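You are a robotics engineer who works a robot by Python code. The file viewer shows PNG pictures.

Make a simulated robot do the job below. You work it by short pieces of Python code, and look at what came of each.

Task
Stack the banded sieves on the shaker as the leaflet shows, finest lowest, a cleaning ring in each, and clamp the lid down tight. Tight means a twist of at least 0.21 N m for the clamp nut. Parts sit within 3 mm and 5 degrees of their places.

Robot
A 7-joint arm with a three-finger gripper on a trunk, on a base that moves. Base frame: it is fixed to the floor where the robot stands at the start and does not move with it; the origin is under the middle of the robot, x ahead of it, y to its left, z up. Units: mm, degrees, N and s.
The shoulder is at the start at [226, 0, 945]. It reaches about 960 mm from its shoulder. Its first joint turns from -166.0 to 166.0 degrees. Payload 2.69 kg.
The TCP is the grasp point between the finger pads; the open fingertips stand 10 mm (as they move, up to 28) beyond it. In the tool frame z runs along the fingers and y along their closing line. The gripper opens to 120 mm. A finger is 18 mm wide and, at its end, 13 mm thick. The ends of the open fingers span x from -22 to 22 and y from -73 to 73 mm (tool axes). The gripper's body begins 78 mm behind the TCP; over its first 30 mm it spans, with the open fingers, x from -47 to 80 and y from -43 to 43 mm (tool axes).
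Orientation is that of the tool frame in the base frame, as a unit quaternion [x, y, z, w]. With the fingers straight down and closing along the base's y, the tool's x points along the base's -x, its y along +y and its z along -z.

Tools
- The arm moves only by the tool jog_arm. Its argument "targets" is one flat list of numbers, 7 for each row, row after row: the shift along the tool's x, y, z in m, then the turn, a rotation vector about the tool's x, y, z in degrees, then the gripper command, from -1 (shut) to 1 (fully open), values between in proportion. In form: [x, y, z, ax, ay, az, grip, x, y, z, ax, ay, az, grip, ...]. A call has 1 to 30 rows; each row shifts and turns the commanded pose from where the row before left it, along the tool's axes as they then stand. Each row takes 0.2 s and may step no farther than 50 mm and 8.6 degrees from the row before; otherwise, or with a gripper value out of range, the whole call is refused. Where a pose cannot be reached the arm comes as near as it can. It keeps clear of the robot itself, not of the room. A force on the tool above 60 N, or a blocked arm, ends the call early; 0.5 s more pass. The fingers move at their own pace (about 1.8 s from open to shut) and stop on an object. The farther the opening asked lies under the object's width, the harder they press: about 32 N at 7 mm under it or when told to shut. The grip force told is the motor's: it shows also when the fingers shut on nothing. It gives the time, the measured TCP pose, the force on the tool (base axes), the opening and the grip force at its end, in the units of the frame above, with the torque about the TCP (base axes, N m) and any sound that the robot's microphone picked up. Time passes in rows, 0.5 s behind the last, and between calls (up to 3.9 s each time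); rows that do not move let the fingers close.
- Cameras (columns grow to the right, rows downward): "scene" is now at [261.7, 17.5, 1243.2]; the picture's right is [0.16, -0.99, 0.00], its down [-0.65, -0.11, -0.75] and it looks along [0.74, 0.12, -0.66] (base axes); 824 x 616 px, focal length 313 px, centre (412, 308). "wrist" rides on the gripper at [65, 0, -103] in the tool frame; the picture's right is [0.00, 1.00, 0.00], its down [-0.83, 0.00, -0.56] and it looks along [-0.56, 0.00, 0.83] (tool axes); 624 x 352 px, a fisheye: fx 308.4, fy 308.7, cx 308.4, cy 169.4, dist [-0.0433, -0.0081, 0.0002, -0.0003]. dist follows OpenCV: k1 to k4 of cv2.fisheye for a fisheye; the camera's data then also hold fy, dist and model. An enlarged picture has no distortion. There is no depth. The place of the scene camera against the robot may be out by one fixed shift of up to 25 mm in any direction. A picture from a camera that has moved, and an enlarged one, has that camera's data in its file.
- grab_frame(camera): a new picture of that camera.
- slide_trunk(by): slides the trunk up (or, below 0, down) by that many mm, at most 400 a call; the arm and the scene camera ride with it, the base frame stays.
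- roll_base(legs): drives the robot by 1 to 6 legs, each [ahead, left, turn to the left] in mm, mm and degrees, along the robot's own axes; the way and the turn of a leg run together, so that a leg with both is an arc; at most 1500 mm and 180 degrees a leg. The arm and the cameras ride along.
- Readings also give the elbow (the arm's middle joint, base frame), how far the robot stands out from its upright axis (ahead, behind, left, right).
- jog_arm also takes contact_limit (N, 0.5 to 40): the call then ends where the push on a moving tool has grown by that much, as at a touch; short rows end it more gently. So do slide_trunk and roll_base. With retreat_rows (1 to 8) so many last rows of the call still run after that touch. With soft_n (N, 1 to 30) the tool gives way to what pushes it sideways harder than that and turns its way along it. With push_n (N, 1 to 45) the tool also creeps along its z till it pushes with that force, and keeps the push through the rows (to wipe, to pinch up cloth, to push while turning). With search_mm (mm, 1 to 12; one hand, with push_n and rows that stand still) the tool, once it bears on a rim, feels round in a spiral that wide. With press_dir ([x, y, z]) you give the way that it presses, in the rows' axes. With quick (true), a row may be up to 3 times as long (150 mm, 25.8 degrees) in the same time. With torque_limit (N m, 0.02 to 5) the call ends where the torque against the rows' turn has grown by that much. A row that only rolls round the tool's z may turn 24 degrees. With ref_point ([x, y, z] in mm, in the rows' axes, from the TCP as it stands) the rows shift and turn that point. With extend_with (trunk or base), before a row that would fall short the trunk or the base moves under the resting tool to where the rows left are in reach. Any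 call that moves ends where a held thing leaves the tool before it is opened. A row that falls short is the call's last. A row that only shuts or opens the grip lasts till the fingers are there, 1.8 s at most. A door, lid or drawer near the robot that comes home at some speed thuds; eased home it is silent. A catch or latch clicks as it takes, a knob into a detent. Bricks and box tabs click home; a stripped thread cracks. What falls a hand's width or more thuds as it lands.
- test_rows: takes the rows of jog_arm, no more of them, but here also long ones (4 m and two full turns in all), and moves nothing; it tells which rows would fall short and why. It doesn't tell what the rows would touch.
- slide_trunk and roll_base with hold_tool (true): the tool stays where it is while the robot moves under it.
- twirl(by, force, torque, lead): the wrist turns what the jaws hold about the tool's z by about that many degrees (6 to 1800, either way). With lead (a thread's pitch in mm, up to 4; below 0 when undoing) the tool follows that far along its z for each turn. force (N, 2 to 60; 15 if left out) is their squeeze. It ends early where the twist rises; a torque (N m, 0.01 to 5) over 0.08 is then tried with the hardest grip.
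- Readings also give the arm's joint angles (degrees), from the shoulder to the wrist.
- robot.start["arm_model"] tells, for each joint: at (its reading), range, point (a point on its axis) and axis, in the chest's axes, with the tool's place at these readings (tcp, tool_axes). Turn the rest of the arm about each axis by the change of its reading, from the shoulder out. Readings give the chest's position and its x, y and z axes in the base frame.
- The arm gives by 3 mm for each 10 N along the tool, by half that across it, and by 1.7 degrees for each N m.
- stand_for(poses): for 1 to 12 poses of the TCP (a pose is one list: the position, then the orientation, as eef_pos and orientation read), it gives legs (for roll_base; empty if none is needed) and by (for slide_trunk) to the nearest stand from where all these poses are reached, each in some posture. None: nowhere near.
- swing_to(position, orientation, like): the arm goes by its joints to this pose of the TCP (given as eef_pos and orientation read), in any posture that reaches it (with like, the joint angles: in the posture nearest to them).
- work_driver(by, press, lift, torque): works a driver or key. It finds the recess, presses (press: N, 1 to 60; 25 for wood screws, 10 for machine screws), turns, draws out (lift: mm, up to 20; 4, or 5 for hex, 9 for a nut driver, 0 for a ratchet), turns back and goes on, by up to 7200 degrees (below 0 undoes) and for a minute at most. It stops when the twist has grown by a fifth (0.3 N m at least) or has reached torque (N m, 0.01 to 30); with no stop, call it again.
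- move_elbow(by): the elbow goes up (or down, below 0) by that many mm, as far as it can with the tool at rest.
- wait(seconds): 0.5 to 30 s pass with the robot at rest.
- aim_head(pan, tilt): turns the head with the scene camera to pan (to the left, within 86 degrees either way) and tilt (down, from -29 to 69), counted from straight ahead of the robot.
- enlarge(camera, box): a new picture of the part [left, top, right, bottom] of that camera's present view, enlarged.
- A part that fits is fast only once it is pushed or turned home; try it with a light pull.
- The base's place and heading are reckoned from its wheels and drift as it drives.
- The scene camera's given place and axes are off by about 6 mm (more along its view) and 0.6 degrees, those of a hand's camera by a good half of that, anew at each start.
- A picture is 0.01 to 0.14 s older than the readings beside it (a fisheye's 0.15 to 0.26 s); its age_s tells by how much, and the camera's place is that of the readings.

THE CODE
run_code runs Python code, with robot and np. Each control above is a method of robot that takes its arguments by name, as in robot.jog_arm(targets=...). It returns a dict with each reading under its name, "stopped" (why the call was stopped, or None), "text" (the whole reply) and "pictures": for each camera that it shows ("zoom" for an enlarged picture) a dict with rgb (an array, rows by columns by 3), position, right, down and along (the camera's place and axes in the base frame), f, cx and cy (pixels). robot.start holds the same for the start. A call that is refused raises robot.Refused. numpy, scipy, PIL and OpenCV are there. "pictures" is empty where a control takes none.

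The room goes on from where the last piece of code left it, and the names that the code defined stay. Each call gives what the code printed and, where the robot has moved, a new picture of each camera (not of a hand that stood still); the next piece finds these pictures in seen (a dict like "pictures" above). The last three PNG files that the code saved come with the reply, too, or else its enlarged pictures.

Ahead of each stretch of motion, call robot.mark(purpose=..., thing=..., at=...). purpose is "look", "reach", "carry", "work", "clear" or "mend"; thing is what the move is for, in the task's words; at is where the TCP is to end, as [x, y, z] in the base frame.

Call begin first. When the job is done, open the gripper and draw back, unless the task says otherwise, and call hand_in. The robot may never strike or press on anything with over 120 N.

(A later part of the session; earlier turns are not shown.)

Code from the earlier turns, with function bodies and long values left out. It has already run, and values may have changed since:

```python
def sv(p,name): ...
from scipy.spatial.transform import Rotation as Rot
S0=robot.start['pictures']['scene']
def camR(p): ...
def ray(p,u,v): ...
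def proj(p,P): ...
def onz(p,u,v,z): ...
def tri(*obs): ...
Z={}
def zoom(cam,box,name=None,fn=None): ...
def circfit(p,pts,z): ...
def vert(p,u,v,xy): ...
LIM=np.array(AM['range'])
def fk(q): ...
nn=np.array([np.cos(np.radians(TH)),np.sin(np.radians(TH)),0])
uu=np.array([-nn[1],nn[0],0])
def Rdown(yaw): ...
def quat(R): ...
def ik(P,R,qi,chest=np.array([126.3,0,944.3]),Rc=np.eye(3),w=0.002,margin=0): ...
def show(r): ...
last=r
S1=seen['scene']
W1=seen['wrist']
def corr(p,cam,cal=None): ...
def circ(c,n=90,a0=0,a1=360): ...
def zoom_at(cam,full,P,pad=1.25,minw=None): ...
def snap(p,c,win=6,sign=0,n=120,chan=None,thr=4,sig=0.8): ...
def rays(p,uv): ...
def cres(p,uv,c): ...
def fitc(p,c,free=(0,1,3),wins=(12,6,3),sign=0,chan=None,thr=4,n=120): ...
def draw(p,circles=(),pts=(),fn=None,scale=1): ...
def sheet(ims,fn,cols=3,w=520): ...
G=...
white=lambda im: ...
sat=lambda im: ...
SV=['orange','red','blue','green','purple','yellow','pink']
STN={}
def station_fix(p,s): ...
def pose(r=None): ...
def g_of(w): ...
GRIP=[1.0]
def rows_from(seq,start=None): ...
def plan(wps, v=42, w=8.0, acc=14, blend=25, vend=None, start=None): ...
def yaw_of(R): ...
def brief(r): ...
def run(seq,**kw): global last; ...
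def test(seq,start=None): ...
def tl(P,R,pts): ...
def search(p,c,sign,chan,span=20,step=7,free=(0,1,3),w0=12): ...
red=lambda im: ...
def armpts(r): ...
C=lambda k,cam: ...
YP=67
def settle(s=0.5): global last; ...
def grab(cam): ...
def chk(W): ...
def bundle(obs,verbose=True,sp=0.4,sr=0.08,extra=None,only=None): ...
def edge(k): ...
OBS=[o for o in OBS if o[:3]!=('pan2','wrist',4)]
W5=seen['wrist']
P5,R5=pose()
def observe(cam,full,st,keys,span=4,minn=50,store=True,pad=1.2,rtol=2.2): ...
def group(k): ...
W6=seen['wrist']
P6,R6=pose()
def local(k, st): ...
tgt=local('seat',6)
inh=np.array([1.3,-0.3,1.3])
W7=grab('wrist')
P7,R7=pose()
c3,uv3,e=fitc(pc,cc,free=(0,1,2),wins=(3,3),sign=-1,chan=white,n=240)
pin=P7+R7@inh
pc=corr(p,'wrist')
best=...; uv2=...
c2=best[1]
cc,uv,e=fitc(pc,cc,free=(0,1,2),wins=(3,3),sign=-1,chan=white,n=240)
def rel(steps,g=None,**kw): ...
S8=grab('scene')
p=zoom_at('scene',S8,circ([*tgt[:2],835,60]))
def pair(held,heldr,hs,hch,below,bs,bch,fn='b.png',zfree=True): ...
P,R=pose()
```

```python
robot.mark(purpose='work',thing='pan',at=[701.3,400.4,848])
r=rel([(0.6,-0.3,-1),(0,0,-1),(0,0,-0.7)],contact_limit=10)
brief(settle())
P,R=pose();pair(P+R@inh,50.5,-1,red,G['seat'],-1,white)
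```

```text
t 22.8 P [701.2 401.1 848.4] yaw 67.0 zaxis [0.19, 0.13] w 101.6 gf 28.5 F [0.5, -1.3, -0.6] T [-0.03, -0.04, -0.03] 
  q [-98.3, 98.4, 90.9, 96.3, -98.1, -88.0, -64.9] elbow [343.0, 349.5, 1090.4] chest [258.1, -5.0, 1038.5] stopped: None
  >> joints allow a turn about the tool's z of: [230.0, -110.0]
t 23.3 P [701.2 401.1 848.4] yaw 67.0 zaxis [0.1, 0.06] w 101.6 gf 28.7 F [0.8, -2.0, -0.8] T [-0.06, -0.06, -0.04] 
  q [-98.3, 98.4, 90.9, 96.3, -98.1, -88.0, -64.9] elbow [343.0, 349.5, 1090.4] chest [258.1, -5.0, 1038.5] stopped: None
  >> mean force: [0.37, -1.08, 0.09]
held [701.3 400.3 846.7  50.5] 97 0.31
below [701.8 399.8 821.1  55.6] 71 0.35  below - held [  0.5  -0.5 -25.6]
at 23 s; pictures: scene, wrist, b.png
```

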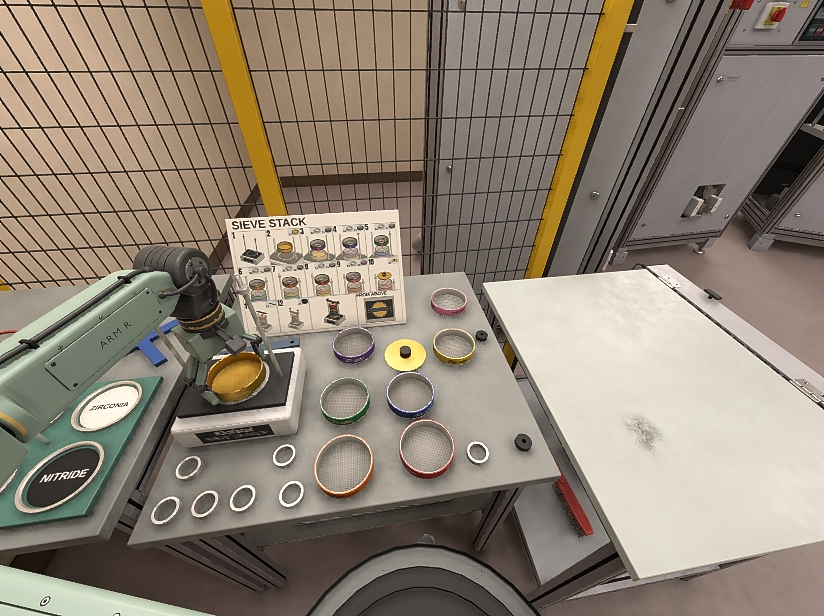

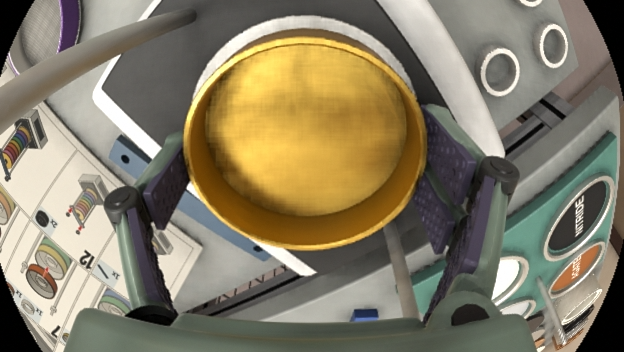

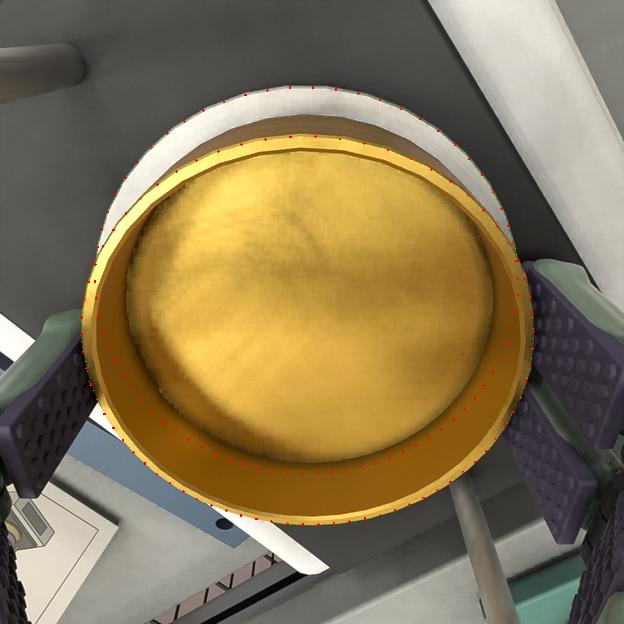

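```python
r=rel([(0,-0.3,-1),(0,0,-1)])
brief(settle())
P,R=pose();pair(P+R@inh,50.5,-1,red,G['seat'],-1,white)
```

```text
t 23.8 P [701.2 401.1 848.4] yaw 67.0 zaxis [0.19, 0.13] w 101.6 gf 29.1 F [0.9, -2.2, 4.7] T [-0.03, 0.04, -0.02] 
  q [-98.3, 98.4, 90.9, 96.3, -98.0, -88.0, -64.9] elbow [343.0, 349.5, 1090.4] chest [257.9, -5.1, 1038.6] stopped: None
  >> joints allow a turn about the tool's z of: [230.0, -110.0]
t 24.3 P [701.2 401.1 848.4] yaw 67.0 zaxis [0.19, 0.13] w 101.6 gf 28.4 F [0.3, -0.2, 5.3] T [0.01, 0.01, -0.04] 
  q [-98.3, 98.4, 90.9, 96.3, -98.0, -88.0, -64.9] elbow [344.6, 353.2, 1093.7] chest [257.9, -5.1, 1038.5] stopped: None
  >> mean force: [0.07, -0.29, 4.56]
held [701.3 400.3 846.7  50.5] 98 0.3
below [701.8 399.7 821.1  55.6] 71 0.35  below - held [  0.5  -0.5 -25.6]
at 24 s; pictures: scene, wrist, b.png
```

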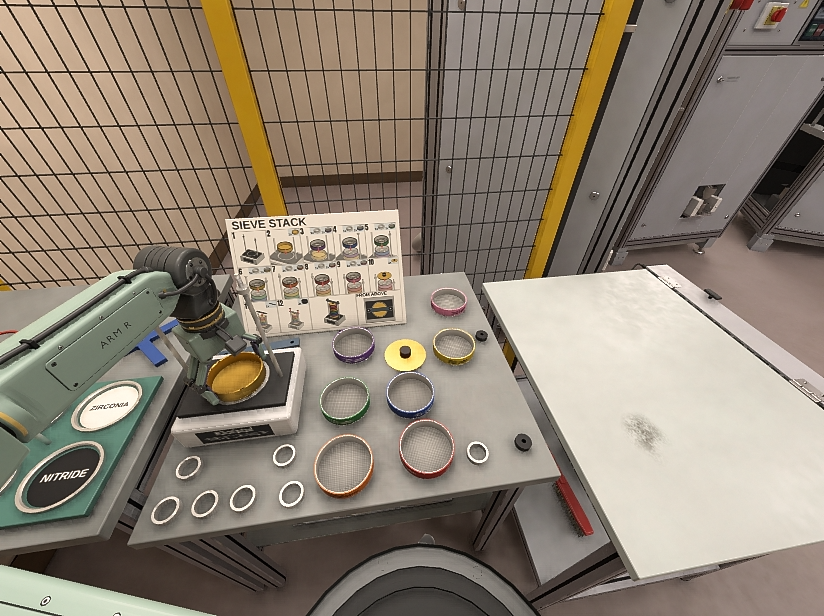

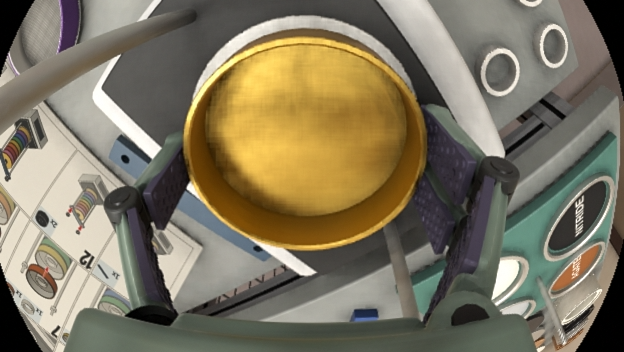

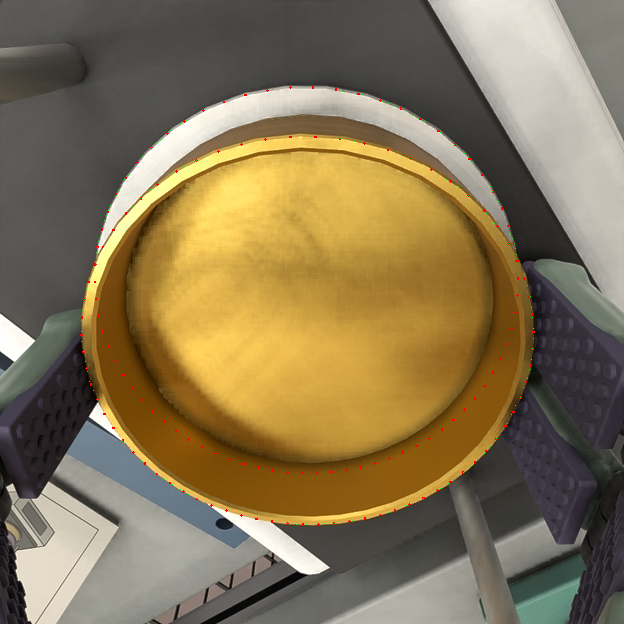

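```python
STK=np.array([701.3,399.9]);RIM0=847.7
# fingertip depth from the picture with the pan in hand
pc=corr(Z['w5pan'],'wrist');c5=np.array(G['pan3'][:3])-STN[('wrist',5)][:3]
o,d=ray(pc,529,261.5);yt=R5[:,1];t=(50.6-(o-c5)@yt)/(d@yt);X=o+t*d;print('tip rel. pan centre (tool)',(X-c5)@R5)
# heights
def lower(o_,z0,dr=0,chan=None,sign=0):
    k,cam,st,p,uv=o_;pc=station_fix(corr(p,cam),STN[(cam,st)]);return pc
ims=[]
for key,dz,dr in((('r7','wrist',4),12,0),(('r2','wrist',6),12,0),(('yellow','wrist',4),25,1.7),(('orange','scene',1),25,0)):
    o_=[o for o in OBS if o[:3]==key][0];pc=lower(o_,0);c=G[key[0]]
    cs=[[c[0],c[1],c[2]-dz,c[3]+dr]]
    if key[0]=='orange': cs=[[c[0],c[1],c[2]-24,47.8]]
    if key[0]=='yellow': cs=[[c[0],c[1],c[2],51],[c[0],c[1],c[2],48],[c[0],c[1],c[2]-26,48]]
    ims.append(draw(pc,cs))
sheet(ims,'a.png',2,760)
Cs=lambda k:station_fix(corr(Z[k],'scene'),STN[('scene',1)]);Cw=lambda k:station_fix(corr(Z[k],'wrist'),STN[('wrist',1)])
f=824/624
print('Ltop',tri((Cs('s1rodL'),285*f,201*f),(Cw('w1rodL'),926-624,346)))
print('Lcol',tri((Cs('s1rodL'),327*f,260*f),(Cw('w1rodL'),878-624,218)))
print('Rcol',tri((Cs('s1rodR'),324*f,(882-624)*f),(Cw('w1rodR'),979-624,863-624)))
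print('holes',tri((Cw('w1bar'),129,355),(Cs('s1seat'),658,95)),tri((Cw('w1bar'),488,236),(Cs('s1seat'),268,164)))
Sc=corr(S1,'scene');Wc=corr(W1,'wrist')
DL=lambda P:np.array([P@nn,P@uu,P[2]])
print('leaflet BL,BR',DL(onz(Cs('s1seat'),390,78,738.6)),DL(onz(Cs('s1lid') if False else Sc,406,323,738.6)))
print('leaflet top',[DL(onz(Sc,399,209,z)) for z in(950,980,1010)],[DL(onz(Sc,226,218,z)) for z in(950,980,1010)])
print('shaker',DL(onz(Cs('s1seat'),638,538,808)),DL(onz(Cs('s1seat'),708,130,808)),DL(onz(Cs('s1seat'),140,186,808)))
for k in G: print(k,np.round(G[k],1).tolist(),DL(np.array(G[k][:3]))[:2])
```

```text
tip rel. pan centre (tool) [21.7 50.6 14.7]
Ltop (array([ 678.4,  473.9, 1066.2]), [0.3, 0.3])
Lcol (array([ 677.8,  474. , 1042. ]), [0.2, 0.2])
Rcol (array([ 723.4,  324.8, 1042.7]), [0.0, 0.0])
holes (array([873.4, 388.8, 748.1]), [0.1, 0.1]) (array([808.6, 529.4, 750.6]), [0.2, 0.2])
leaflet BL,BR [985.5 235.9 738.6] [ 985.7 -184.1  738.6]
leaflet top [array([1251.9, -198.9,  950. ]), array([1183. , -191.9,  980. ]), array([1114.2, -184.9, 1010. ])] [array([1254.2,  286. ,  950. ]), array([1185.2,  255.3,  980. ]), array([1116.1,  224.6, 1010. ])]
shaker [696.9  69.6 808. ] [868.4  69.  808. ] [868.8 273.3 808. ]
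seat [700.7, 398.7, 822.1, 55.6] [787.2 173.7]
r1 [487.2, 426.7, 750.6, 19.9] [591.6 263.5]
r2 [506.0, 369.2, 750.6, 19.9] [592.5 203. ]
r3 [523.8, 312.1, 750.6, 19.9] [592.7 143.2]
r4 [543.0, 234.2, 750.6, 19.9] [588.   63.2]
r5 [602.1, 276.4, 750.6, 19.9] [656.9  86. ]
r6 [553.9, 436.1, 750.6, 19.9] [658.1 252.8]
r7 [664.8, -79.0, 750.6, 19.9] [ 611.7 -272. ]
orange [600.3, 158.5, 768.0, 49.3] [620.3 -26.1]
red [655.0, 16.9, 768.0, 49.3] [ 630.7 -177.6]
blue [765.0, 65.6, 768.0, 49.3] [ 750.2 -163.5]
green [728.4, 199.3, 768.0, 49.3] [754.8 -25. ]
purple [883.6, 228.2, 768.0, 49.3] [911.5 -43.3]
yellow [919.1, -18.6, 768.0, 49.3] [ 872.5 -289.6]
pink [1090.9, 6.3, 768.0, 49.3] [1044.  -316.6]
pan [802.1, -99.3, 768.0, 50.5] [ 736.9 -332. ]
pan2 [789.2, -50.5, 768.0, 50.5] [ 739.  -281.6]
pan3 [791.7, -51.4, 768.0, 50.5] [ 741.1 -283.3]
at 24 s; pictures: a.png
```

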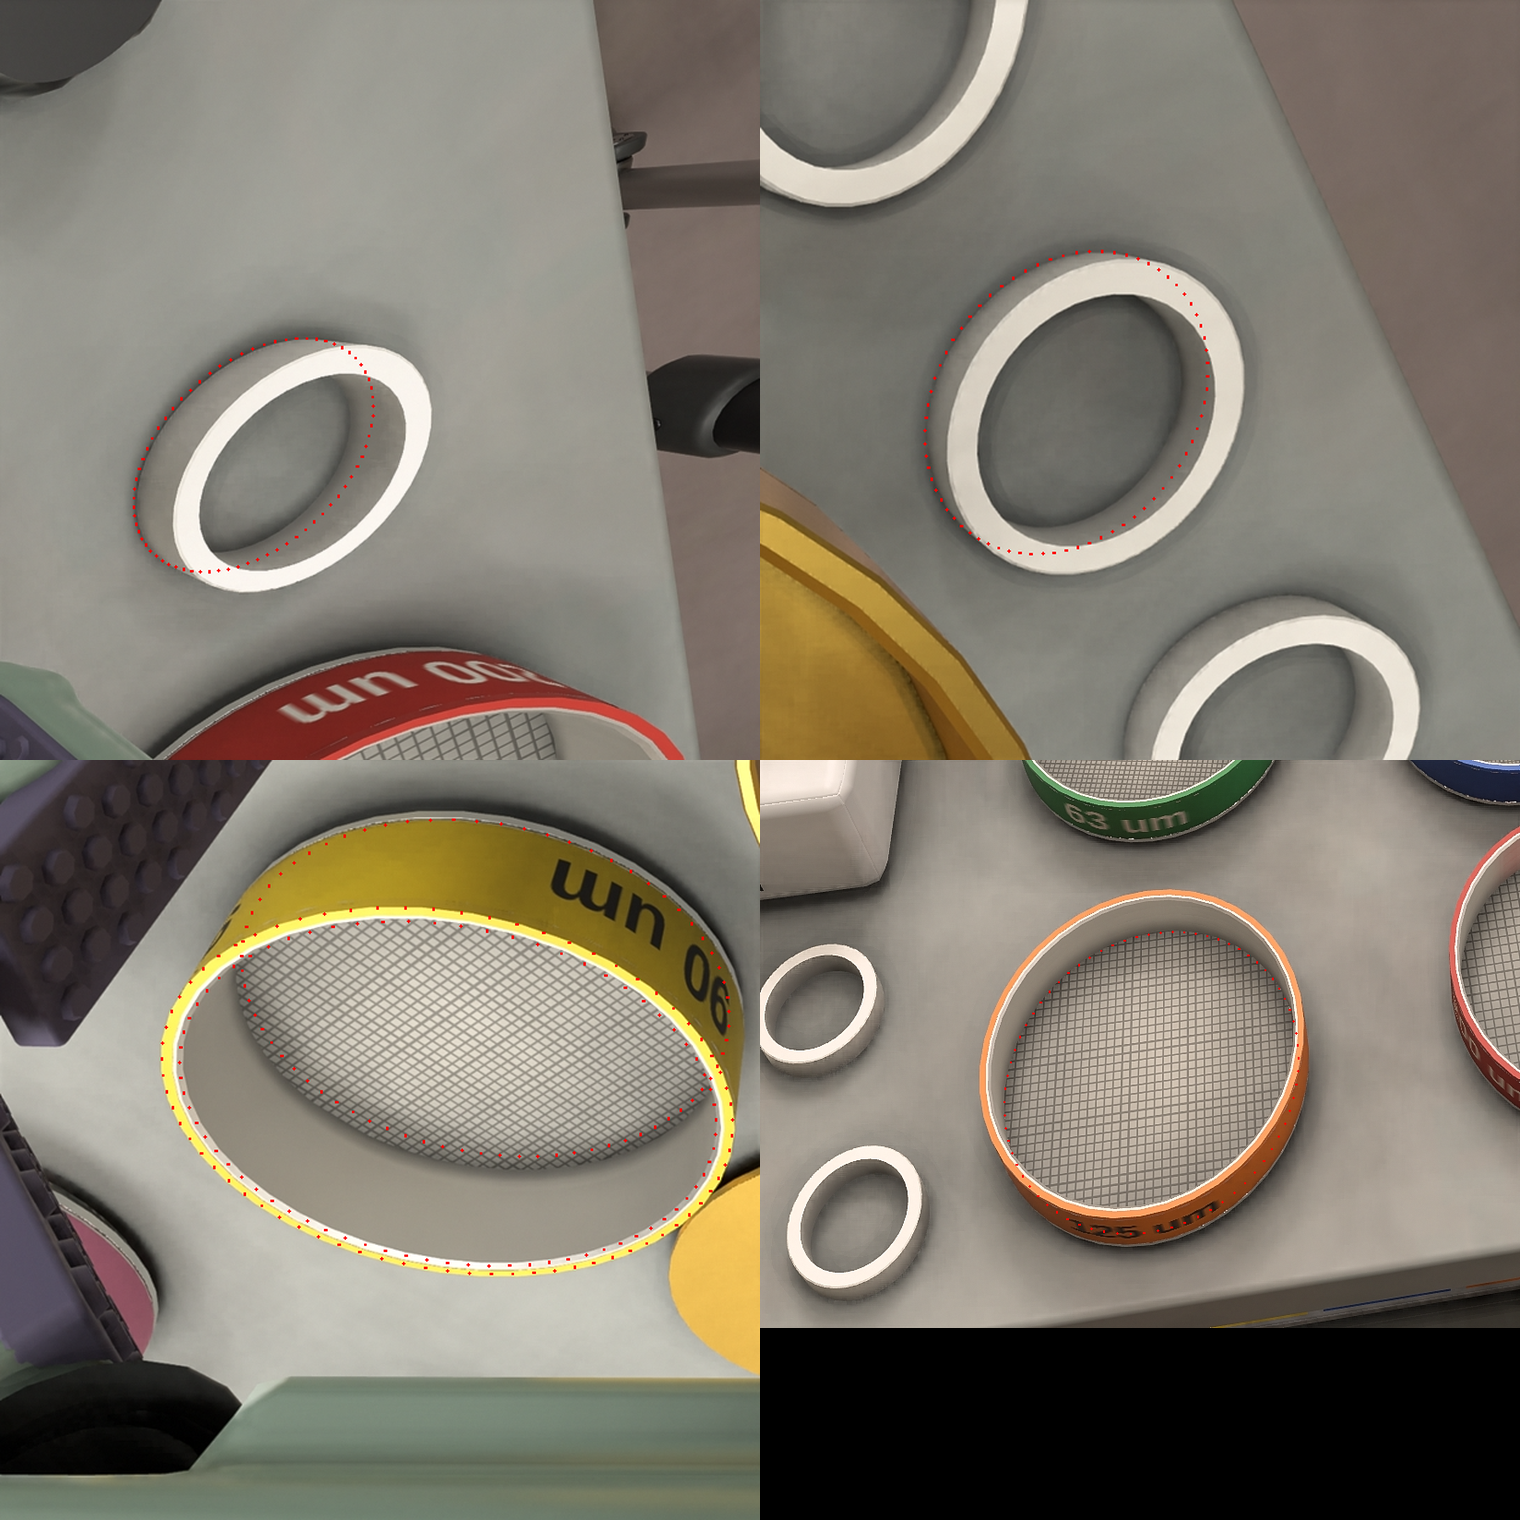

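```python
TZ=738.6
RODS={'L':np.array([678.1,474.0]),'R':np.array([723.4,324.8])}
def tipz(w): return 28-55*(1-np.sqrt(1-((w/2+9-28)/55)**2))
def boxpts(x,y,z,st=5):
    ax=[np.linspace(a,b,max(2,int(abs(b-a)/st)+1)) for a,b in(x,y,z)]
    X=np.array(np.meshgrid(*ax,indexing='ij')).reshape(3,-1).T
    k=np.zeros(len(X),bool)
    for i,(a,b) in enumerate((x,y,z)): k|=np.isclose(X[:,i],a)|np.isclose(X[:,i],b)
    return X[k]
BODY=np.r_[boxpts((-36,36),(-43,43),(-150,-78),8),boxpts((-50,-36),(-25,25),(-150,-90),8),boxpts((36,82),(-14,14),(-150,-92),7),np.array([(50*np.cos(a),50*np.sin(a),z) for a in np.linspace(0,6.28,30) for z in range(-235,-150,10)])]
def handpts(w):
    t=tipz(w);h=w/2;out=[BODY]
    for sg,xs in((1,(-22,22)),(-1,(-9,9))):
        out.append(boxpts(xs,(sg*h,sg*(h+14)),(t-32,t),4.5));out.append(boxpts((xs[0]-1,xs[1]+1),(sg*h,sg*(h+19)),(t-50,t-30),5))
        for f_ in(.25,.5,.75):
            yy=(h+9)*(1-f_)+28*f_;zz=(t-40)*(1-f_)-78*f_;out.append(boxpts(xs,(sg*(yy-9),sg*(yy+9)),(zz-4,zz+4),8))
    return np.concatenate(out)
def d_cyl(X,c,r,z0,z1,ri=None):
    q=np.hypot(X[:,0]-c[0],X[:,1]-c[1]);a=q-r if ri is None else np.maximum(q-r,ri-q);b=np.maximum(z0-X[:,2],X[:,2]-z1)
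    return np.hypot(np.maximum(a,0),np.maximum(b,0))+np.minimum(np.maximum(a,b),0)
def d_box(Y,lo,hi):
    q=np.maximum(np.array(lo)-Y,Y-np.array(hi));return np.linalg.norm(np.maximum(q,0),axis=1)+np.minimum(q.max(1),0)
ON=set(SV+['r%d'%i for i in range(1,8)]+['lid','nut1','nut2','bar']);TOP=[RIM0]
G['lid']=[*onz(Sc,405,354,744)[:2],744,50.5];G['nut1']=[*onz(Sc,524,439,754)[:2],754,15];G['nut2']=[*onz(Sc,482,333,754)[:2],754,15]
print(G['lid'],G['nut1'],G['nut2'])
def dists(X,skip=()):
    Y=np.c_[X@nn,X@uu,X[:,2]];o={}
    for k,c in RODS.items(): o['rod'+k]=np.minimum(d_cyl(X,c,4.2,800,1066.5),d_cyl(X,c,10.3,1031,1042.5))
    o['shaker']=np.minimum(d_box(Y,(692,65,700),(873,282,811)),d_box(Y,(720,78,700),(854,270,822)))
    a=np.radians(29);s=(Y[:,0]-985.5)*np.sin(a)+(Y[:,2]-TZ)*np.cos(a);t=(Y[:,0]-985.5)*np.cos(a)-(Y[:,2]-TZ)*np.sin(a)
    o['leaflet']=d_box(np.c_[s,Y[:,1],t],(0,-186,-3),(305,238,60))
    o['stack']=d_cyl(X,STK,51.5,819,TOP[0])
    for k in ON:
        if k in SV: o[k]=d_cyl(X,G[k],51.5,TZ,768,48)
        elif k=='lid': o[k]=np.minimum(d_cyl(X,G[k],51,TZ,746),d_cyl(X,G[k],13,TZ,760))
        elif k.startswith('nut'): o[k]=d_cyl(X,G[k],16,TZ,756)
        elif k=='bar': o[k]=d_box(Y,(915,97,TZ),(963,283,750))
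        else: o[k]=d_cyl(X,G[k],20,TZ,750.6)
    return {k:v for k,v in o.items() if k not in skip}
def sim(seq,q=None,chest=None,Rc=None):
    q=np.array(last['joint angles'] if q is None else q,float);chest=np.array(last['chest position'] if chest is None else chest);Rc=np.array(last['chest axes']).T if Rc is None else Rc
    out=[]
    for P,R,g in seq:
        q,e=ik(P,R,q,chest,Rc);out.append((q.copy(),e,chest+fk(q)[2]@Rc.T))
    return out
def clear(seq,held=None,skip=(),q=None,chest=None,Rc=None,start=None,quiet=False):
    S=sim(seq,q,chest,Rc);hb={};ab={};P0,R0=start or pose();g0=seq[0][2]
    for i,((P,R,g),(qq,e,pts)) in enumerate(zip(seq,S)):
        for f_ in(.33,.67,1):
            w=(g0+(g-g0)*f_+1)*60;X=handpts(w if held is None else held[0])
            if held: X=np.r_[X,[(held[1]*np.cos(a),held[1]*np.sin(a),z) for a in np.linspace(0,6.28,48) for z in held[2]]]
            Rm=R0@Rot.from_rotvec(Rot.from_matrix(R0.T@R).as_rotvec()*f_).as_matrix()
            for k,v in dists(P0+(P-P0)*f_+X@Rm.T,skip).items():
                if k not in hb or v.min()<hb[k][0]: hb[k]=(round(float(v.min()),1),i)
        P0,R0,g0=P,R,g
        t=np.linspace(0,1,20)[:,None];X=np.r_[pts[1]+t*(pts[3]-pts[1]),pts[3]+t*(pts[5]-pts[3])];rad=np.r_[np.full(20,60.),np.linspace(60,42,20)]
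        for k,v in dists(X,()).items():
            m=float((v-rad).min())
            if k not in ab or m<ab[k][0]: ab[k]=(round(m),i)
    if not quiet:
        print(len(seq),'rows; hand',sorted(hb.items(),key=lambda x:x[1])[:5],'\n   arm',sorted(ab.items(),key=lambda x:x[1])[:3],'ikerr',round(max(s[1] for s in S),1),'end q',S[-1][0],'elbow',S[-1][2][3])
    return S[-1][0]
st=(np.array([552.1,378.9,1089.8]),Rdown(0))
sq=plan([([650,170,1060],Rdown(-6),1),([799,-86,900],Rdown(-12),1)],blend=80,start=st)
q=clear(sq,q=[-116.1,107.2,59.7,99.6,-114.2,-115.2,6.4],start=st);print('real [-47.6,106.2,85.9,112.4,-106.5,-87.6,-53.2]')
for k in SV:
    row=[]
    for yw in range(-20,100,10):
        X=handpts(120)@Rdown(yw).T+[G[k][0],G[k][1],768];later=SV_ORDER=['purple','blue','green','yellow','orange','red','pink']
        d=dists(X,skip=later[:later.index(k)+1]);kk=min(d,key=lambda k:d[k].min());row.append('%d:%d%s'%(yw,d[kk].min(),kk[:3]))
    print(k,' '.join(row))
for k in range(1,8):
    k='r%d'%k;row=[]
    for yw in range(-20,100,10):
        X=handpts(56)@Rdown(yw).T+[G[k][0],G[k][1],769];d=dists(X,skip=[k]);kk=min(d,key=lambda k:d[k].min());row.append('%d:%d%s'%(yw,d[kk].min(),kk[:3]))
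    print(k,' '.join(row))
```

```text
[np.float64(881.2675983913339), np.float64(98.11433597542997), 744, 50.5] [np.float64(700.5221867875873), np.float64(-165.53514574434794), 754, 15] [np.float64(975.4279410670736), np.float64(-88.67478806520944), 754, 15]
17 rows; hand [('rodR', (68.9, 5)), ('rodL', (101.1, 1)), ('blue', (125.5, 16)), ('yellow', (126.4, 16)), ('nut1', (146.7, 16))] 
   arm [('rodR', (151, 16)), ('rodL', (237, 13)), ('orange', (290, 16))] ikerr 0.1 end q [ -47.8  116.8   93.1  112.5 -114.1  -77.5  -49.3] elbow [ 600.5  209.5 1199.4]
real [-47.6,106.2,85.9,112.4,-106.5,-87.6,-53.2]
orange -20:22r5 -10:23r5 0:17r4 10:8r4 20:7r4 30:7r4 40:7r4 50:7r4 60:7r4 70:12r4 80:23r4 90:34r4
red -20:17r7 -10:9r7 0:7r7 10:8r7 20:8r7 30:15r7 40:26r7 50:38r7 60:49r7 70:60r7 80:70r7 90:80r7
blue -20:18gre -10:11gre 0:9gre 10:12gre 20:12gre 30:9gre 40:11gre 50:18gre 60:23red 70:11red 80:0red 90:0red
green -20:13sha -10:9sha 0:7sha 10:8sha 20:9sha 30:7sha 40:8sha 50:11sha 60:16sha 70:16ora 80:9ora 90:5ora
purple -20:14lid -10:13lid 0:13lid 10:13lid 20:15lid 30:21lid 40:31lid 50:29lea 60:21lea 70:14lea 80:10lea 90:7lea
yellow -20:14lid -10:12lid 0:12lid 10:12lid 20:7nut 30:2nut 40:2nut 50:2nut 60:9nut 70:21nut 80:34nut 90:45nut
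pink -20:53lea -10:49lea 0:48lea 10:49lea 20:50lea 30:48lea 40:48lea 50:51lea 60:56lea 70:65lea 80:74lea 90:67nut
r1 -20:8r2 -10:2r2 0:-1r2 10:-2r2 20:-1r2 30:-2r2 40:0r2 50:4r2 60:11r2 70:8r6 80:4r6 90:4r6
r2 -20:-3r1 -10:-4r1 0:-4r1 10:-2r3 20:-2r3 30:-3r3 40:-4r1 50:-4r1 60:-1r1 70:5r1 80:11r1 90:16r1
r3 -20:-4r2 -10:-4r2 0:-4r2 10:-2r2 20:-2r2 30:-3r2 40:-4r2 50:-4r2 60:-1r2 70:5r2 80:11r2 90:16r2
r4 -20:6r5 -10:10r5 0:5ora 10:3ora 20:0ora 30:0ora 40:1ora 50:0ora 60:1ora 70:3ora 80:8ora 90:15ora
r5 -20:-11sha -10:-6sha 0:0sha 10:6sha 20:13sha 30:18sha 40:14sha 50:8sha 60:2sha 70:-3sha 80:-8sha 90:-12sha
r6 -20:-8sha -10:-3sha 0:1sha 10:7sha 20:12sha 30:13sha 40:6sha 50:0sha 60:-5sha 70:-9sha 80:-12sha 90:-13sha
r7 -20:0red -10:0red 0:2red 10:2red 20:0red 30:-1red 40:-1red 50:1red 60:5red 70:12red 80:18red 90:23red
at 24 s; pictures: none, as the robot has not moved
```

```python
def ik2(P,R,qi,chest,Rc,wq=np.array([1,.12,1,1,1,1,1.])):
    Pl=Rc.T@(np.array(P,float)-chest);Rl=Rc.T@R;q=np.array(qi,float);lo,hi=LIM.T
    for it in range(60):
        p,Rr,pts,axs=fk(q);e=np.r_[(Pl-p),300*Rot.from_matrix(Rl@Rr.T).as_rotvec()]
        if np.linalg.norm(e)<0.2: break
        J=np.array([np.r_[np.cross(axs[i],p-pts[i]),300*axs[i]] for i in range(7)]).T;act=wq.copy()
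        for k in range(4):
            Ja=J*act;dq=act*np.degrees(Ja.T@np.linalg.solve(Ja@Ja.T+10*np.eye(6),e))
            bad=((q<=lo+1e-6)&(dq<0))|((q>=hi-1e-6)&(dq>0))
            if not bad.any():break
            act[bad]=0
        m=np.abs(dq).max()
        if m>10:dq*=10/m
        q=np.clip(q+dq,lo,hi)
    return q,np.linalg.norm(e)
def sim(seq,q=None,chest=None,Rc=None):
    q=np.array(last['joint angles'] if q is None else q,float);chest=np.array(last['chest position'] if chest is None else chest);Rc=np.array(last['chest axes']).T if Rc is None else Rc
    out=[]
    for P,R,g in seq:
        q,e=ik2(P,R,q,chest,Rc);out.append((q.copy(),e,chest+fk(q)[2]@Rc.T))
    return out
def cmdpose():
    P,R=pose();F=np.array(last.get('mean force',last['wrist_force']),float)
    return P-np.array([0,0,0.3*max(0,F[2])]),R
print([k for k in last.keys()])
RZ=769
def to_ring(k,yaw,top,w0=113):
    P,R=cmdpose();c=G[k];zc=top+36
    seq=[(P+[0,0,1],R,g_of(w0))]
    GRIP[0]=g_of(w0)
    out=np.r_[STK,0]-95*nn
    wps=[([P[0],P[1],zc],Rdown(YP),g_of(w0),20),([out[0],out[1],zc+2],Rdown(YP),g_of(75),36),([c[0],c[1],max(zc-45,835)],Rdown(yaw),g_of(58),36),([c[0],c[1],800],Rdown(yaw),g_of(56),25)]
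    return seq+plan(wps,blend=16,start=(seq[0][0],R))
g0=GRIP[0];seq=to_ring('r5',30,RIM0);GRIP[0]=g0
q=clear(seq[1:],start=seq[0][:2])
st=(np.array([*G['r5'][:2],RZ]),Rdown(30));GRIP[0]=g_of(30)
s2=plan([([*G['r5'][:2],815],Rdown(30),None),([700,190,830],Rdown(40),None),([*G['purple'][:2],825],Rdown(52),None),([*G['purple'][:2],776],None,None)],blend=30,start=st)
for q2 in(98,110,120):
    qq=q.copy();qq[1]=q2;clear(s2,held=(39,20,(18,30)),skip=['r5'],q=qq,start=st)
GRIP[0]=g0
```

```text
['stopped', 'text', 'time', 'eef_pos', 'orientation', 'wrist_force', 'mean force', 'ft_torque', 'width', 'grip_force', 'joint angles', 'elbow', 'trunk travel left (down, up)', 'robot x, y, heading', 'stands out', 'chest position', 'chest axes', 'head pan, tilt', 'pictures']
13 rows; hand [('stack', (4.5, 0)), ('shaker', (11.1, 9)), ('rodL', (12.0, 2)), ('rodR', (13.8, 2)), ('r5', (23.5, 12))] 
   arm [('rodL', (33, 0)), ('rodR', (37, 0)), ('stack', (174, 12))] ikerr 0.1 end q [-113.4   98.3   94.5  129.2  -93.6  -81.3  -45.3] elbow [ 249.1  336.2 1087.5]
13 rows; hand [('shaker', (-7.4, 3)), ('purple', (7.8, 11)), ('r3', (26.0, 0)), ('green', (26.0, 4)), ('orange', (29.6, 0))] 
   arm [('rodR', (-2, 12)), ('rodL', (130, 11)), ('leaflet', (152, 12))] ikerr 0.1 end q [-65.7  97.8 102.6  85.7 -98.9 -78.2 -70.3] elbow [ 537.   306.3 1079.7]
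13 rows; hand [('shaker', (-7.4, 3)), ('purple', (7.8, 11)), ('r3', (26.0, 0)), ('green', (26.0, 4)), ('orange', (29.6, 0))] 
   arm [('rodR', (15, 12)), ('leaflet', (152, 12)), ('rodL', (153, 12))] ikerr 0.2 end q [ -61.5  109.2  116.7   85.7 -113.1  -66.5  -66.9] elbow [ 550.7  282.8 1142. ]
13 rows; hand [('shaker', (-7.4, 3)), ('purple', (7.8, 11)), ('r3', (26.0, 0)), ('green', (26.0, 4)), ('orange', (29.6, 0))] 
   arm [('rodR', (39, 12)), ('leaflet', (152, 12)), ('stack', (156, 0))] ikerr 0.0 end q [ -54.7  118.4  131.4   85.7 -128.1  -57.   -60.5] elbow [ 569.2  246.8 1189.1]
at 24 s; pictures: none, as the robot has not moved
```

```python
def leave_to_ring(k,yaw,top,thing):
    P,R=cmdpose();seq=to_ring(k,yaw,top)
    robot.mark(purpose='clear',thing=thing,at=[*(STK-95*nn[:2]),top+38])
    r=robot.jog_arm(targets=rows_from([(P,R,seq[0][2])],start=(P,R)))
    robot.mark(purpose='reach',thing='cleaning ring',at=[*G[k][:2],RZ])
    global last
    last=robot.jog_arm(targets=rows_from(seq[1:],start=(P,R)));GRIP[0]=seq[-1][2];brief(last)
leave_to_ring('r5',30,RIM0,'pan')
r=robot.move_elbow(by=120);last=r;brief(r)
brief(settle())
```

```text
t 29.3 P [602.4 276.9 798.1] yaw 29.8 zaxis [-0.25, 0.05] w 57.0 gf 0.0 F [-0.3, 0.4, -1.0] T [0.0, -0.04, 0.03] 
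  q [-113.6, 93.8, 92.7, 129.1, -91.3, -85.6, -45.2] elbow [248.0, 337.7, 1062.5] chest [259.5, -5.2, 1038.1] stopped: None
  >> joints allow a turn about the tool's z of: [210.0, -120.0]
t 30.3 P [602.6 276.6 797.9] yaw 29.8 zaxis [-0.17, 0.19] w 57.0 gf 0.1 F [0.3, -1.1, -0.3] T [0.0, 0.01, -0.01] 
  q [-111.5, 110.3, 101.1, 129.1, -99.6, -69.2, -43.7] elbow [266.8, 321.6, 1156.9] chest [259.5, -5.3, 1037.6] stopped: None
  >> out of reach, approached as far as the arm can: row 1
t 30.8 P [602.4 276.7 798.1] yaw 29.8 zaxis [-0.14, 0.08] w 57.0 gf 0.1 F [-0.6, 0.0, -0.7] T [0.01, 0.02, -0.01] 
  q [-111.6, 110.2, 101.0, 129.1, -99.6, -69.2, -43.6] elbow [262.3, 325.4, 1156.2] chest [259.5, -5.2, 1037.6] stopped: None
  >> mean force: [-0.41, 0.44, -0.02]
at 31 s; pictures: scene, wrist
```

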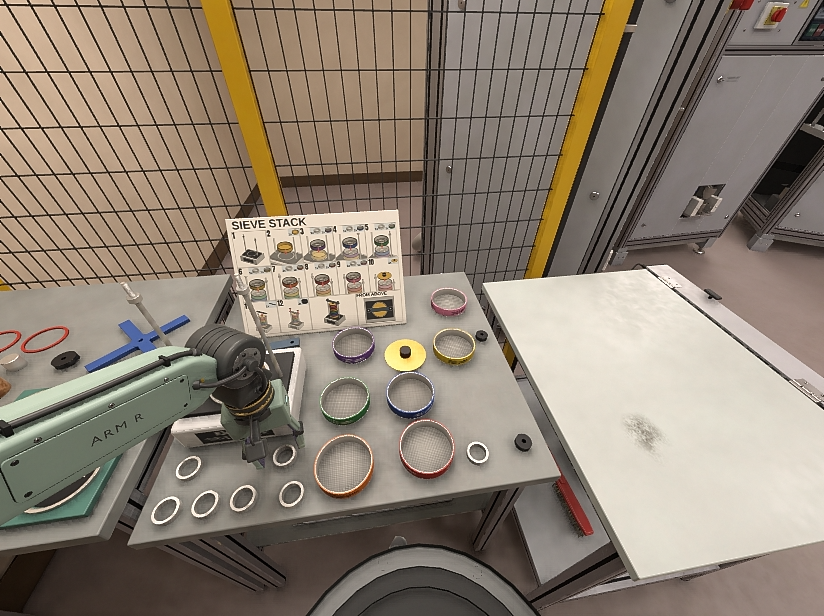

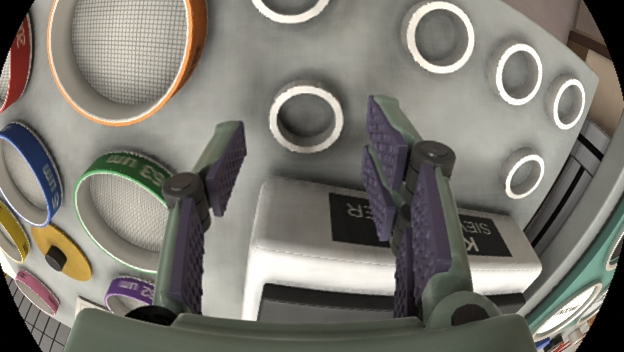

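```python
NST=[10]
def look(keys,span=3,fn='a.png',refit=False,minn=50):
    NST[0]+=1;W=grab('wrist');ims,out=observe('wrist',W,NST[0],keys,span=span,minn=minn)
    if ims: sheet(ims,fn,min(3,len(ims)),380)
    P,R=pose();dn=W['position']-(P+R@np.array([65.3,0,-102.7]));print('cam - reading',dn)
    return out,dn,W
def aim(k,out,dn,W):
    # fit with the known radius; mean of both pose readings, then of this and the map
    c=out[k];o=corr(W,'wrist')['position'];s=G[k][3]/c[3];X=o+(c[:3]-o)*s-dn/2
    print(k,'seen',X,'map',np.array(G[k][:3]));return X
out,dn,W=look(['r5','r3','r2','r6','orange','green'])
X=aim('r5',out,dn,W)
```

```text
r5 wrist [601.8 276.8 750.6  20. ] was [602.1 276.4 750.6  19.9] 116 0.37 
r3 wrist [523.4 312.4 750.6  20. ] was [523.8 312.1 750.6  19.9] 118 0.25 
r2 wrist [505.4 369.6 750.6  20. ] was [506.  369.2 750.6  19.9] 120 0.19 
r6 wrist [553.3 436.8 750.6  20. ] was [553.9 436.1 750.6  19.9] 114 0.34 
orange wrist [600.2 158.5 768.   49.4] was [600.3 158.5 768.   49.3] 120 0.18 
green wrist [728.8 199.8 768.   49.5] was [728.4 199.3 768.   49.3] 84 0.17 
cam - reading [-0.3 -0.1  0.1]
r5 seen [601.8 276.7 750.9] map [602.1 276.4 750.6]
at 31 s; pictures: a.png
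```

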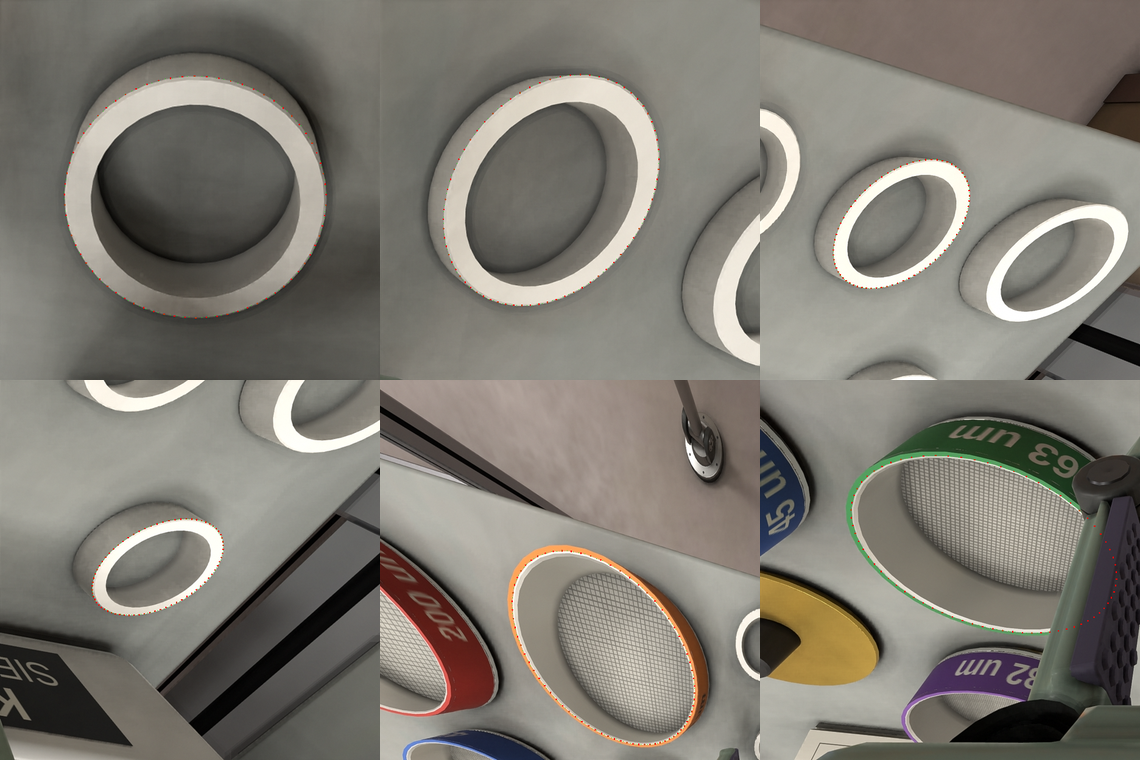

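```python
def grip_ring(X,yaw):
    robot.mark(purpose='reach',thing='cleaning ring',at=[X[0],X[1],RZ])
    seq=plan([([X[0],X[1],RZ],Rdown(yaw),None,18)]);seq+=[seq[-1],(seq[-1][0],seq[-1][1],g_of(34))]
    return run(seq)
r=grip_ring(X,30);ON.discard('r5')
assert 36<r['width']<42
c=G['purple']
s2=plan([([*G['r5'][:2],835],Rdown(30),None),([700,185,850],Rdown(40),None),([c[0],c[1],850],Rdown(52),None)],blend=30)
clear(s2,held=(39,20,(18,30)))
```

```text
t 33.0 P [601.2 276.2 768. ] yaw 29.8 zaxis [-0.25, 0.05] w 39.3 gf 18.4 F [0.2, -0.4, -0.4] T [0.01, 0.02, -0.04] 
  q [-111.2, 105.0, 103.0, 128.9, -94.0, -70.8, -45.1] elbow [262.2, 335.6, 1119.8] chest [258.1, -5.3, 1035.9] stopped: None
  >> mean force: [0.01, 0.12, -0.02]
  >> joints allow a turn about the tool's z of: [210.0, -120.0]
12 rows; hand [('shaker', (0.9, 3)), ('r3', (25.2, 0)), ('orange', (29.1, 0)), ('r4', (31.7, 0)), ('green', (45.6, 4))] 
   arm [('rodR', (19, 11)), ('rodL', (146, 10)), ('stack', (156, 0))] ikerr 0.2 end q [ -66.2  105.1   99.3   85.4 -105.9  -82.3  -68.9] elbow [ 531.1  299.7 1124.1]
at 33 s; pictures: scene, wrist
```

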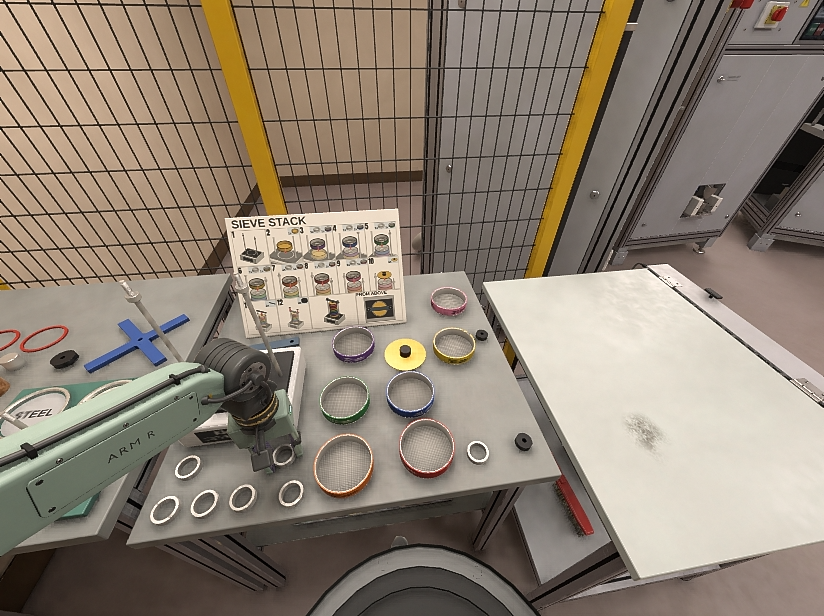

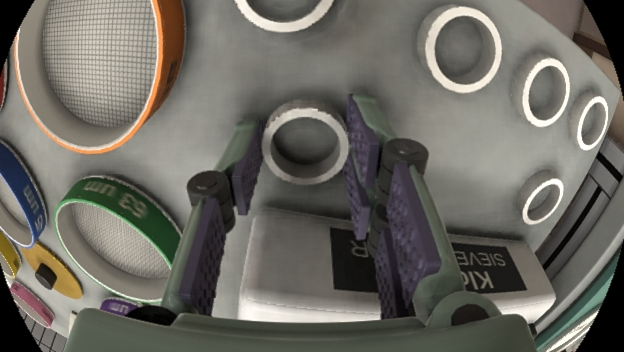

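```python
S0c=corr(S0,'scene')
print('right table corner',onz(S0c,636,463,738),'leg foot',onz(S0c,538,550,0),'own table legs',onz(S0c,485,498,0),onz(S0c,290,530,0),'corner',onz(S0c,565,386,738.6))
ch=np.array(last['chest position'])+[6,-95,0]
st=(np.array([608,181,835.]),Rdown(30));c=G['purple']
s2=plan([([c[0]-40,c[1]-25,835],Rdown(50),None),([c[0],c[1],815],Rdown(52),None),([c[0],c[1],775],Rdown(52),None)],blend=30,start=st)
qq=np.array(last['joint angles']);qq[1]=95
clear(s2,held=(39,20,(18,30)),chest=ch,q=qq,start=st)
st=(np.array([*(STK-105*nn[:2]),890.]),Rdown(YP))
s2=plan([([*STK,885],None,None),([*STK,874],None,None)],start=st)
q=clear(s2,held=(102,51.5,(0,25)),chest=ch,q=qq,start=st)
print(ik2([*STK,1085],Rdown(YP),q,ch,np.eye(3)))
```

```text
right table corner [ 516.1 -308.8  738. ] leg foot [ 561.1 -357.7    0. ] own table legs [ 686.2 -191.6    0. ] [484.6 452.3   0. ] corner [ 648.3 -227.3  738.6]
11 rows; hand [('purple', (7.4, 9)), ('orange', (37.0, 2)), ('green', (37.0, 5)), ('shaker', (42.5, 2)), ('leaflet', (45.4, 10))] 
   arm [('rodR', (39, 9)), ('leaflet', (152, 10)), ('stack', (173, 10))] ikerr 0.1 end q [-69.   95.  100.6  74.7 -97.7 -81.2 -56.7] elbow [ 525.4  222.3 1061. ]
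6 rows; hand [('stack', (1.3, 5)), ('rodR', (12.8, 4)), ('rodL', (13.0, 4)), ('shaker', (27.0, 5)), ('r6', (114.8, 0))] 
   arm [('rodR', (42, 5)), ('rodL', (43, 5)), ('stack', (209, 5))] ikerr 0.1 end q [-94.8  95.6  85.8  76.9 -94.5 -95.3 -49.6] elbow [ 370.   259.3 1073.3]
(array([ -86. ,  109.1,   72.1,   56.8,  -97.3, -115. ,  -42.4]), np.float64(0.010428694859455396))
at 33 s; pictures: none, as the robot has not moved
```

```python
bundle(OBS,sp=.8,sr=.1,only=['seat','r1','purple','pink'])
c=G['purple']
robot.mark(purpose='carry',thing='cleaning ring',at=[c[0],c[1],774.5])
P,R=pose();r=run(plan([([P[0],P[1],830],R,None)]))
last=robot.roll_base(legs=[[6,-95,0]]);brief(last);print(last['robot x, y, heading'])
s2=plan([([c[0]-110,c[1]-50,835],Rdown(44),None),([c[0],c[1],812],Rdown(52),None)],blend=40)
clear(s2,held=(39,20,(18,30)))
r=run(s2);brief(settle())
out,dn,W=look(['purple'],span=8)
```

```text
wrist [1.88, -2.67, -1.7, 0.21, -0.3, 0.06] sd [0.96, 1.79, 2.46, 0.05, 0.07, 0.09]
scene [5.71, 7.41, -11.12, 0.51, 0.41, -0.07] sd [1.42, 2.36, 2.29, 0.07, 0.1, 0.09]
seat [700.65, 398.72, 822.13, 55.55] sd [0.79, 0.79, 2.95, 0.1]
r1 [487.2, 426.68, 750.65, 19.9] sd [0.94, 1.0, 2.96, 0.03]
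purple [883.54, 228.27, 768.05, 49.33] sd [0.77, 0.74, 2.95, 0.08]
pink [1090.88, 6.46, 768.05, 49.33] sd [1.02, 0.97, 2.95, 0.08]
rms max 0.74 ('red', 'wrist', 5) {('wrist', 6): [-0.08, -0.82, -0.99, -0.12, -0.02, 0.06], ('scene', 6): [0.01, -0.01, -0.01, 0.0, -0.0, -0.01], ('wrist', 11): [0.27, -0.08, -0.25, -0.03, 0.03, -0.08]}
t 34.2 P [601.9 277.1 830.9] yaw 29.8 zaxis [-0.25, 0.05] w 39.3 gf 18.6 F [0.4, 0.4, 0.3] T [0.0, 0.03, -0.01] 
  q [-113.7, 109.0, 94.3, 128.8, -102.6, -75.1, -42.7] elbow [254.3, 320.8, 1151.8] chest [259.3, -5.4, 1037.1] stopped: None
  >> joints allow a turn about the tool's z of: [210.0, -30.0]
t 35.7 P [608.8 181.2 830.5] yaw 29.7 zaxis [-0.22, -0.06] w 39.3 gf 18.0 F [0.1, -0.6, 0.1] T [-0.01, 0.0, -0.05] 
  q [-113.6, 108.9, 94.3, 128.8, -102.5, -75.1, -42.7] elbow [257.4, 226.2, 1153.5] chest [263.8, -100.1, 1037.2] stopped: None
[137.6, -100.4, -0.2]
10 rows; hand [('purple', (17.4, 9)), ('green', (28.9, 6)), ('orange', (32.6, 0)), ('shaker', (46.0, 1)), ('blue', (49.2, 4))] 
   arm [('rodR', (56, 9)), ('leaflet', (169, 9)), ('rodL', (203, 8))] ikerr 0.2 end q [ -66.2  108.3  113.8   74.7 -114.9  -73.3  -53.1] elbow [ 534.   202.9 1136.6]
t 38.1 P [883.7 227.4 813.1] yaw 52.1 zaxis [0.26, -0.0] w 39.3 gf 18.4 F [0.0, 0.0, 0.6] T [0.0, 0.01, 0.01] 
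  q [-68.8, 101.7, 103.4, 75.0, -104.9, -80.2, -55.8] elbow [523.0, 215.3, 1100.7] chest [264.5, -100.8, 1035.2] stopped: None
  >> joints allow a turn about the tool's z of: [220.0, -120.0]
t 38.6 P [883.4 227.6 813.3] yaw 52.1 zaxis [0.41, -0.05] w 39.3 gf 18.3 F [0.4, 0.3, -0.8] T [0.03, -0.04, 0.01] 
  q [-68.9, 101.8, 103.4, 75.1, -104.9, -80.1, -55.8] elbow [523.6, 215.0, 1101.7] chest [264.6, -100.8, 1035.2] stopped: None
  >> mean force: [-0.11, 0.0, -0.12]
purple wrist [883.6 227.4 768.1  49.4] was [883.5 228.3 768.1  49.3] 91 0.28 
cam - reading [ 0.1 -0.2  0.8]
at 39 s; pictures: scene, wrist, a.png
```

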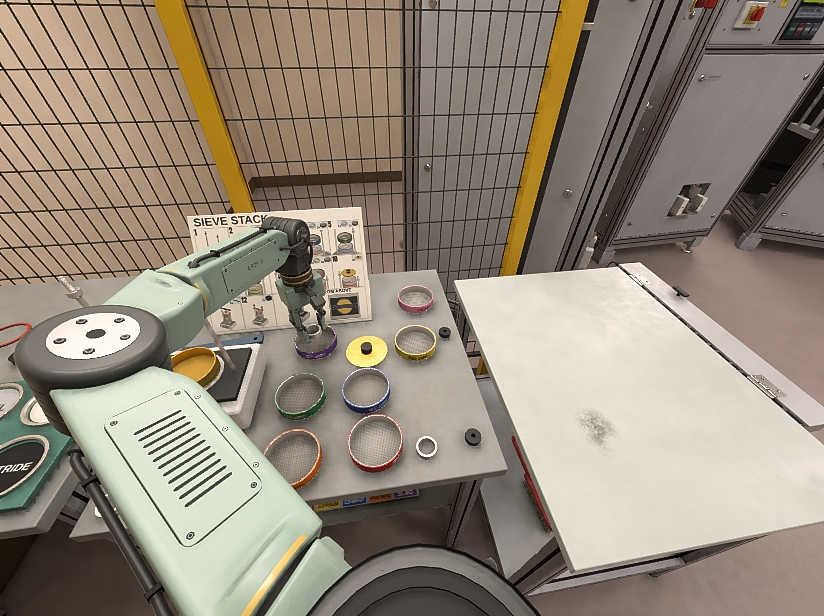

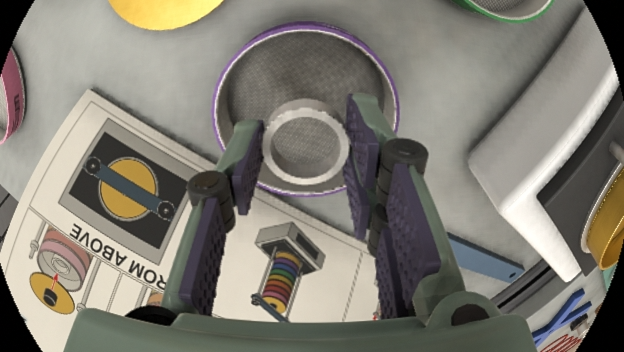

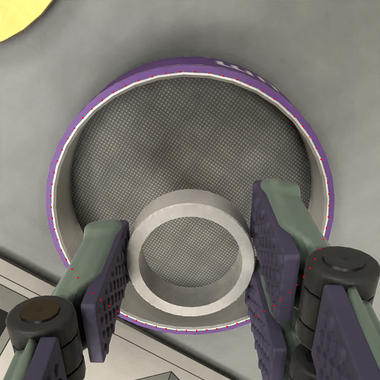

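```python
o_=[o for o in OBS if o[:3]==('r5','wrist',11)][0];pc=station_fix(corr(o_[3],'wrist'),STN[('wrist',11)])
cc,uv,e=fitc(pc,[*G['r5'][:3],15.7],free=(3,),wins=(8,4,3),sign=1,chan=white);print('inner',cc,len(uv),e);RIN=cc[3]
def ring_fit(pc,guess,zfree=False):
    best=None
    for dx in(-2,0,2):
        for dy in(-2,0,2):
            cc,uv,e=fitc(pc,[guess[0]+dx,guess[1]+dy,guess[2],RIN],free=(0,1),wins=(10,5,3),sign=1,chan=white,thr=2,n=60)
            if best is None or len(uv)-e>best[0]:best=(len(uv)-e,cc)
    cc,uv,e=fitc(pc,best[1],free=(0,1,2) if zfree else (0,1),wins=(5,3),sign=1,chan=white,thr=2)
    return cc,uv,e
def sieve_fit(pc,guess,zfree=True,span=3):
    cc,uv,e=search(pc,[*guess[:3],49.33],1,sat,span=span,step=span,w0=10,free=(0,1,2) if zfree else (0,1));return cc,uv,e
def ring_vs_sieve(k,zr,fn='a.png',zfree=True):
    W=grab('wrist');P,R=pose();c=list(G[k])
    p=zoom_at('wrist',W,circ([*c[:3],52]),pad=1.05);pc=corr(p,'wrist')
    cs,uvs,es=sieve_fit(pc,c);cr,uvr,er=ring_fit(pc,[P[0],P[1],zr] if zr>760 else [cs[0],cs[1],cs[2]-12],zfree)
    print('sieve',cs,len(uvs),round(es,2),'ring',cr,len(uvr),round(er,2),'sieve-ring',cs[:3]-cr[:3])
    draw(pc,[cs,cr,[*cr[:3],19.9]],np.r_[uvs,uvr],fn);return cs,cr
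P,R=pose();cs,cr=ring_vs_sieve('purple',P[2]-17.4)
cs,cr=ring_vs_sieve('purple',P[2]-17.4,zfree=False,fn='b.png')
```

```text
inner [602.  276.4 750.7  15.9] 46 0.6836714853095478
sieve [883.5 227.4 768.1  49.3] 91 0.32 ring [883.5 228.  796.9  15.9] 120 0.19 sieve-ring [  0.1  -0.6 -28.7]
sieve [883.5 227.4 768.1  49.3] 91 0.32 ring [883.7 228.4 795.9  15.9] 99 0.64 sieve-ring [ -0.2  -1.  -27.8]
at 39 s; pictures: a.png, b.png
```

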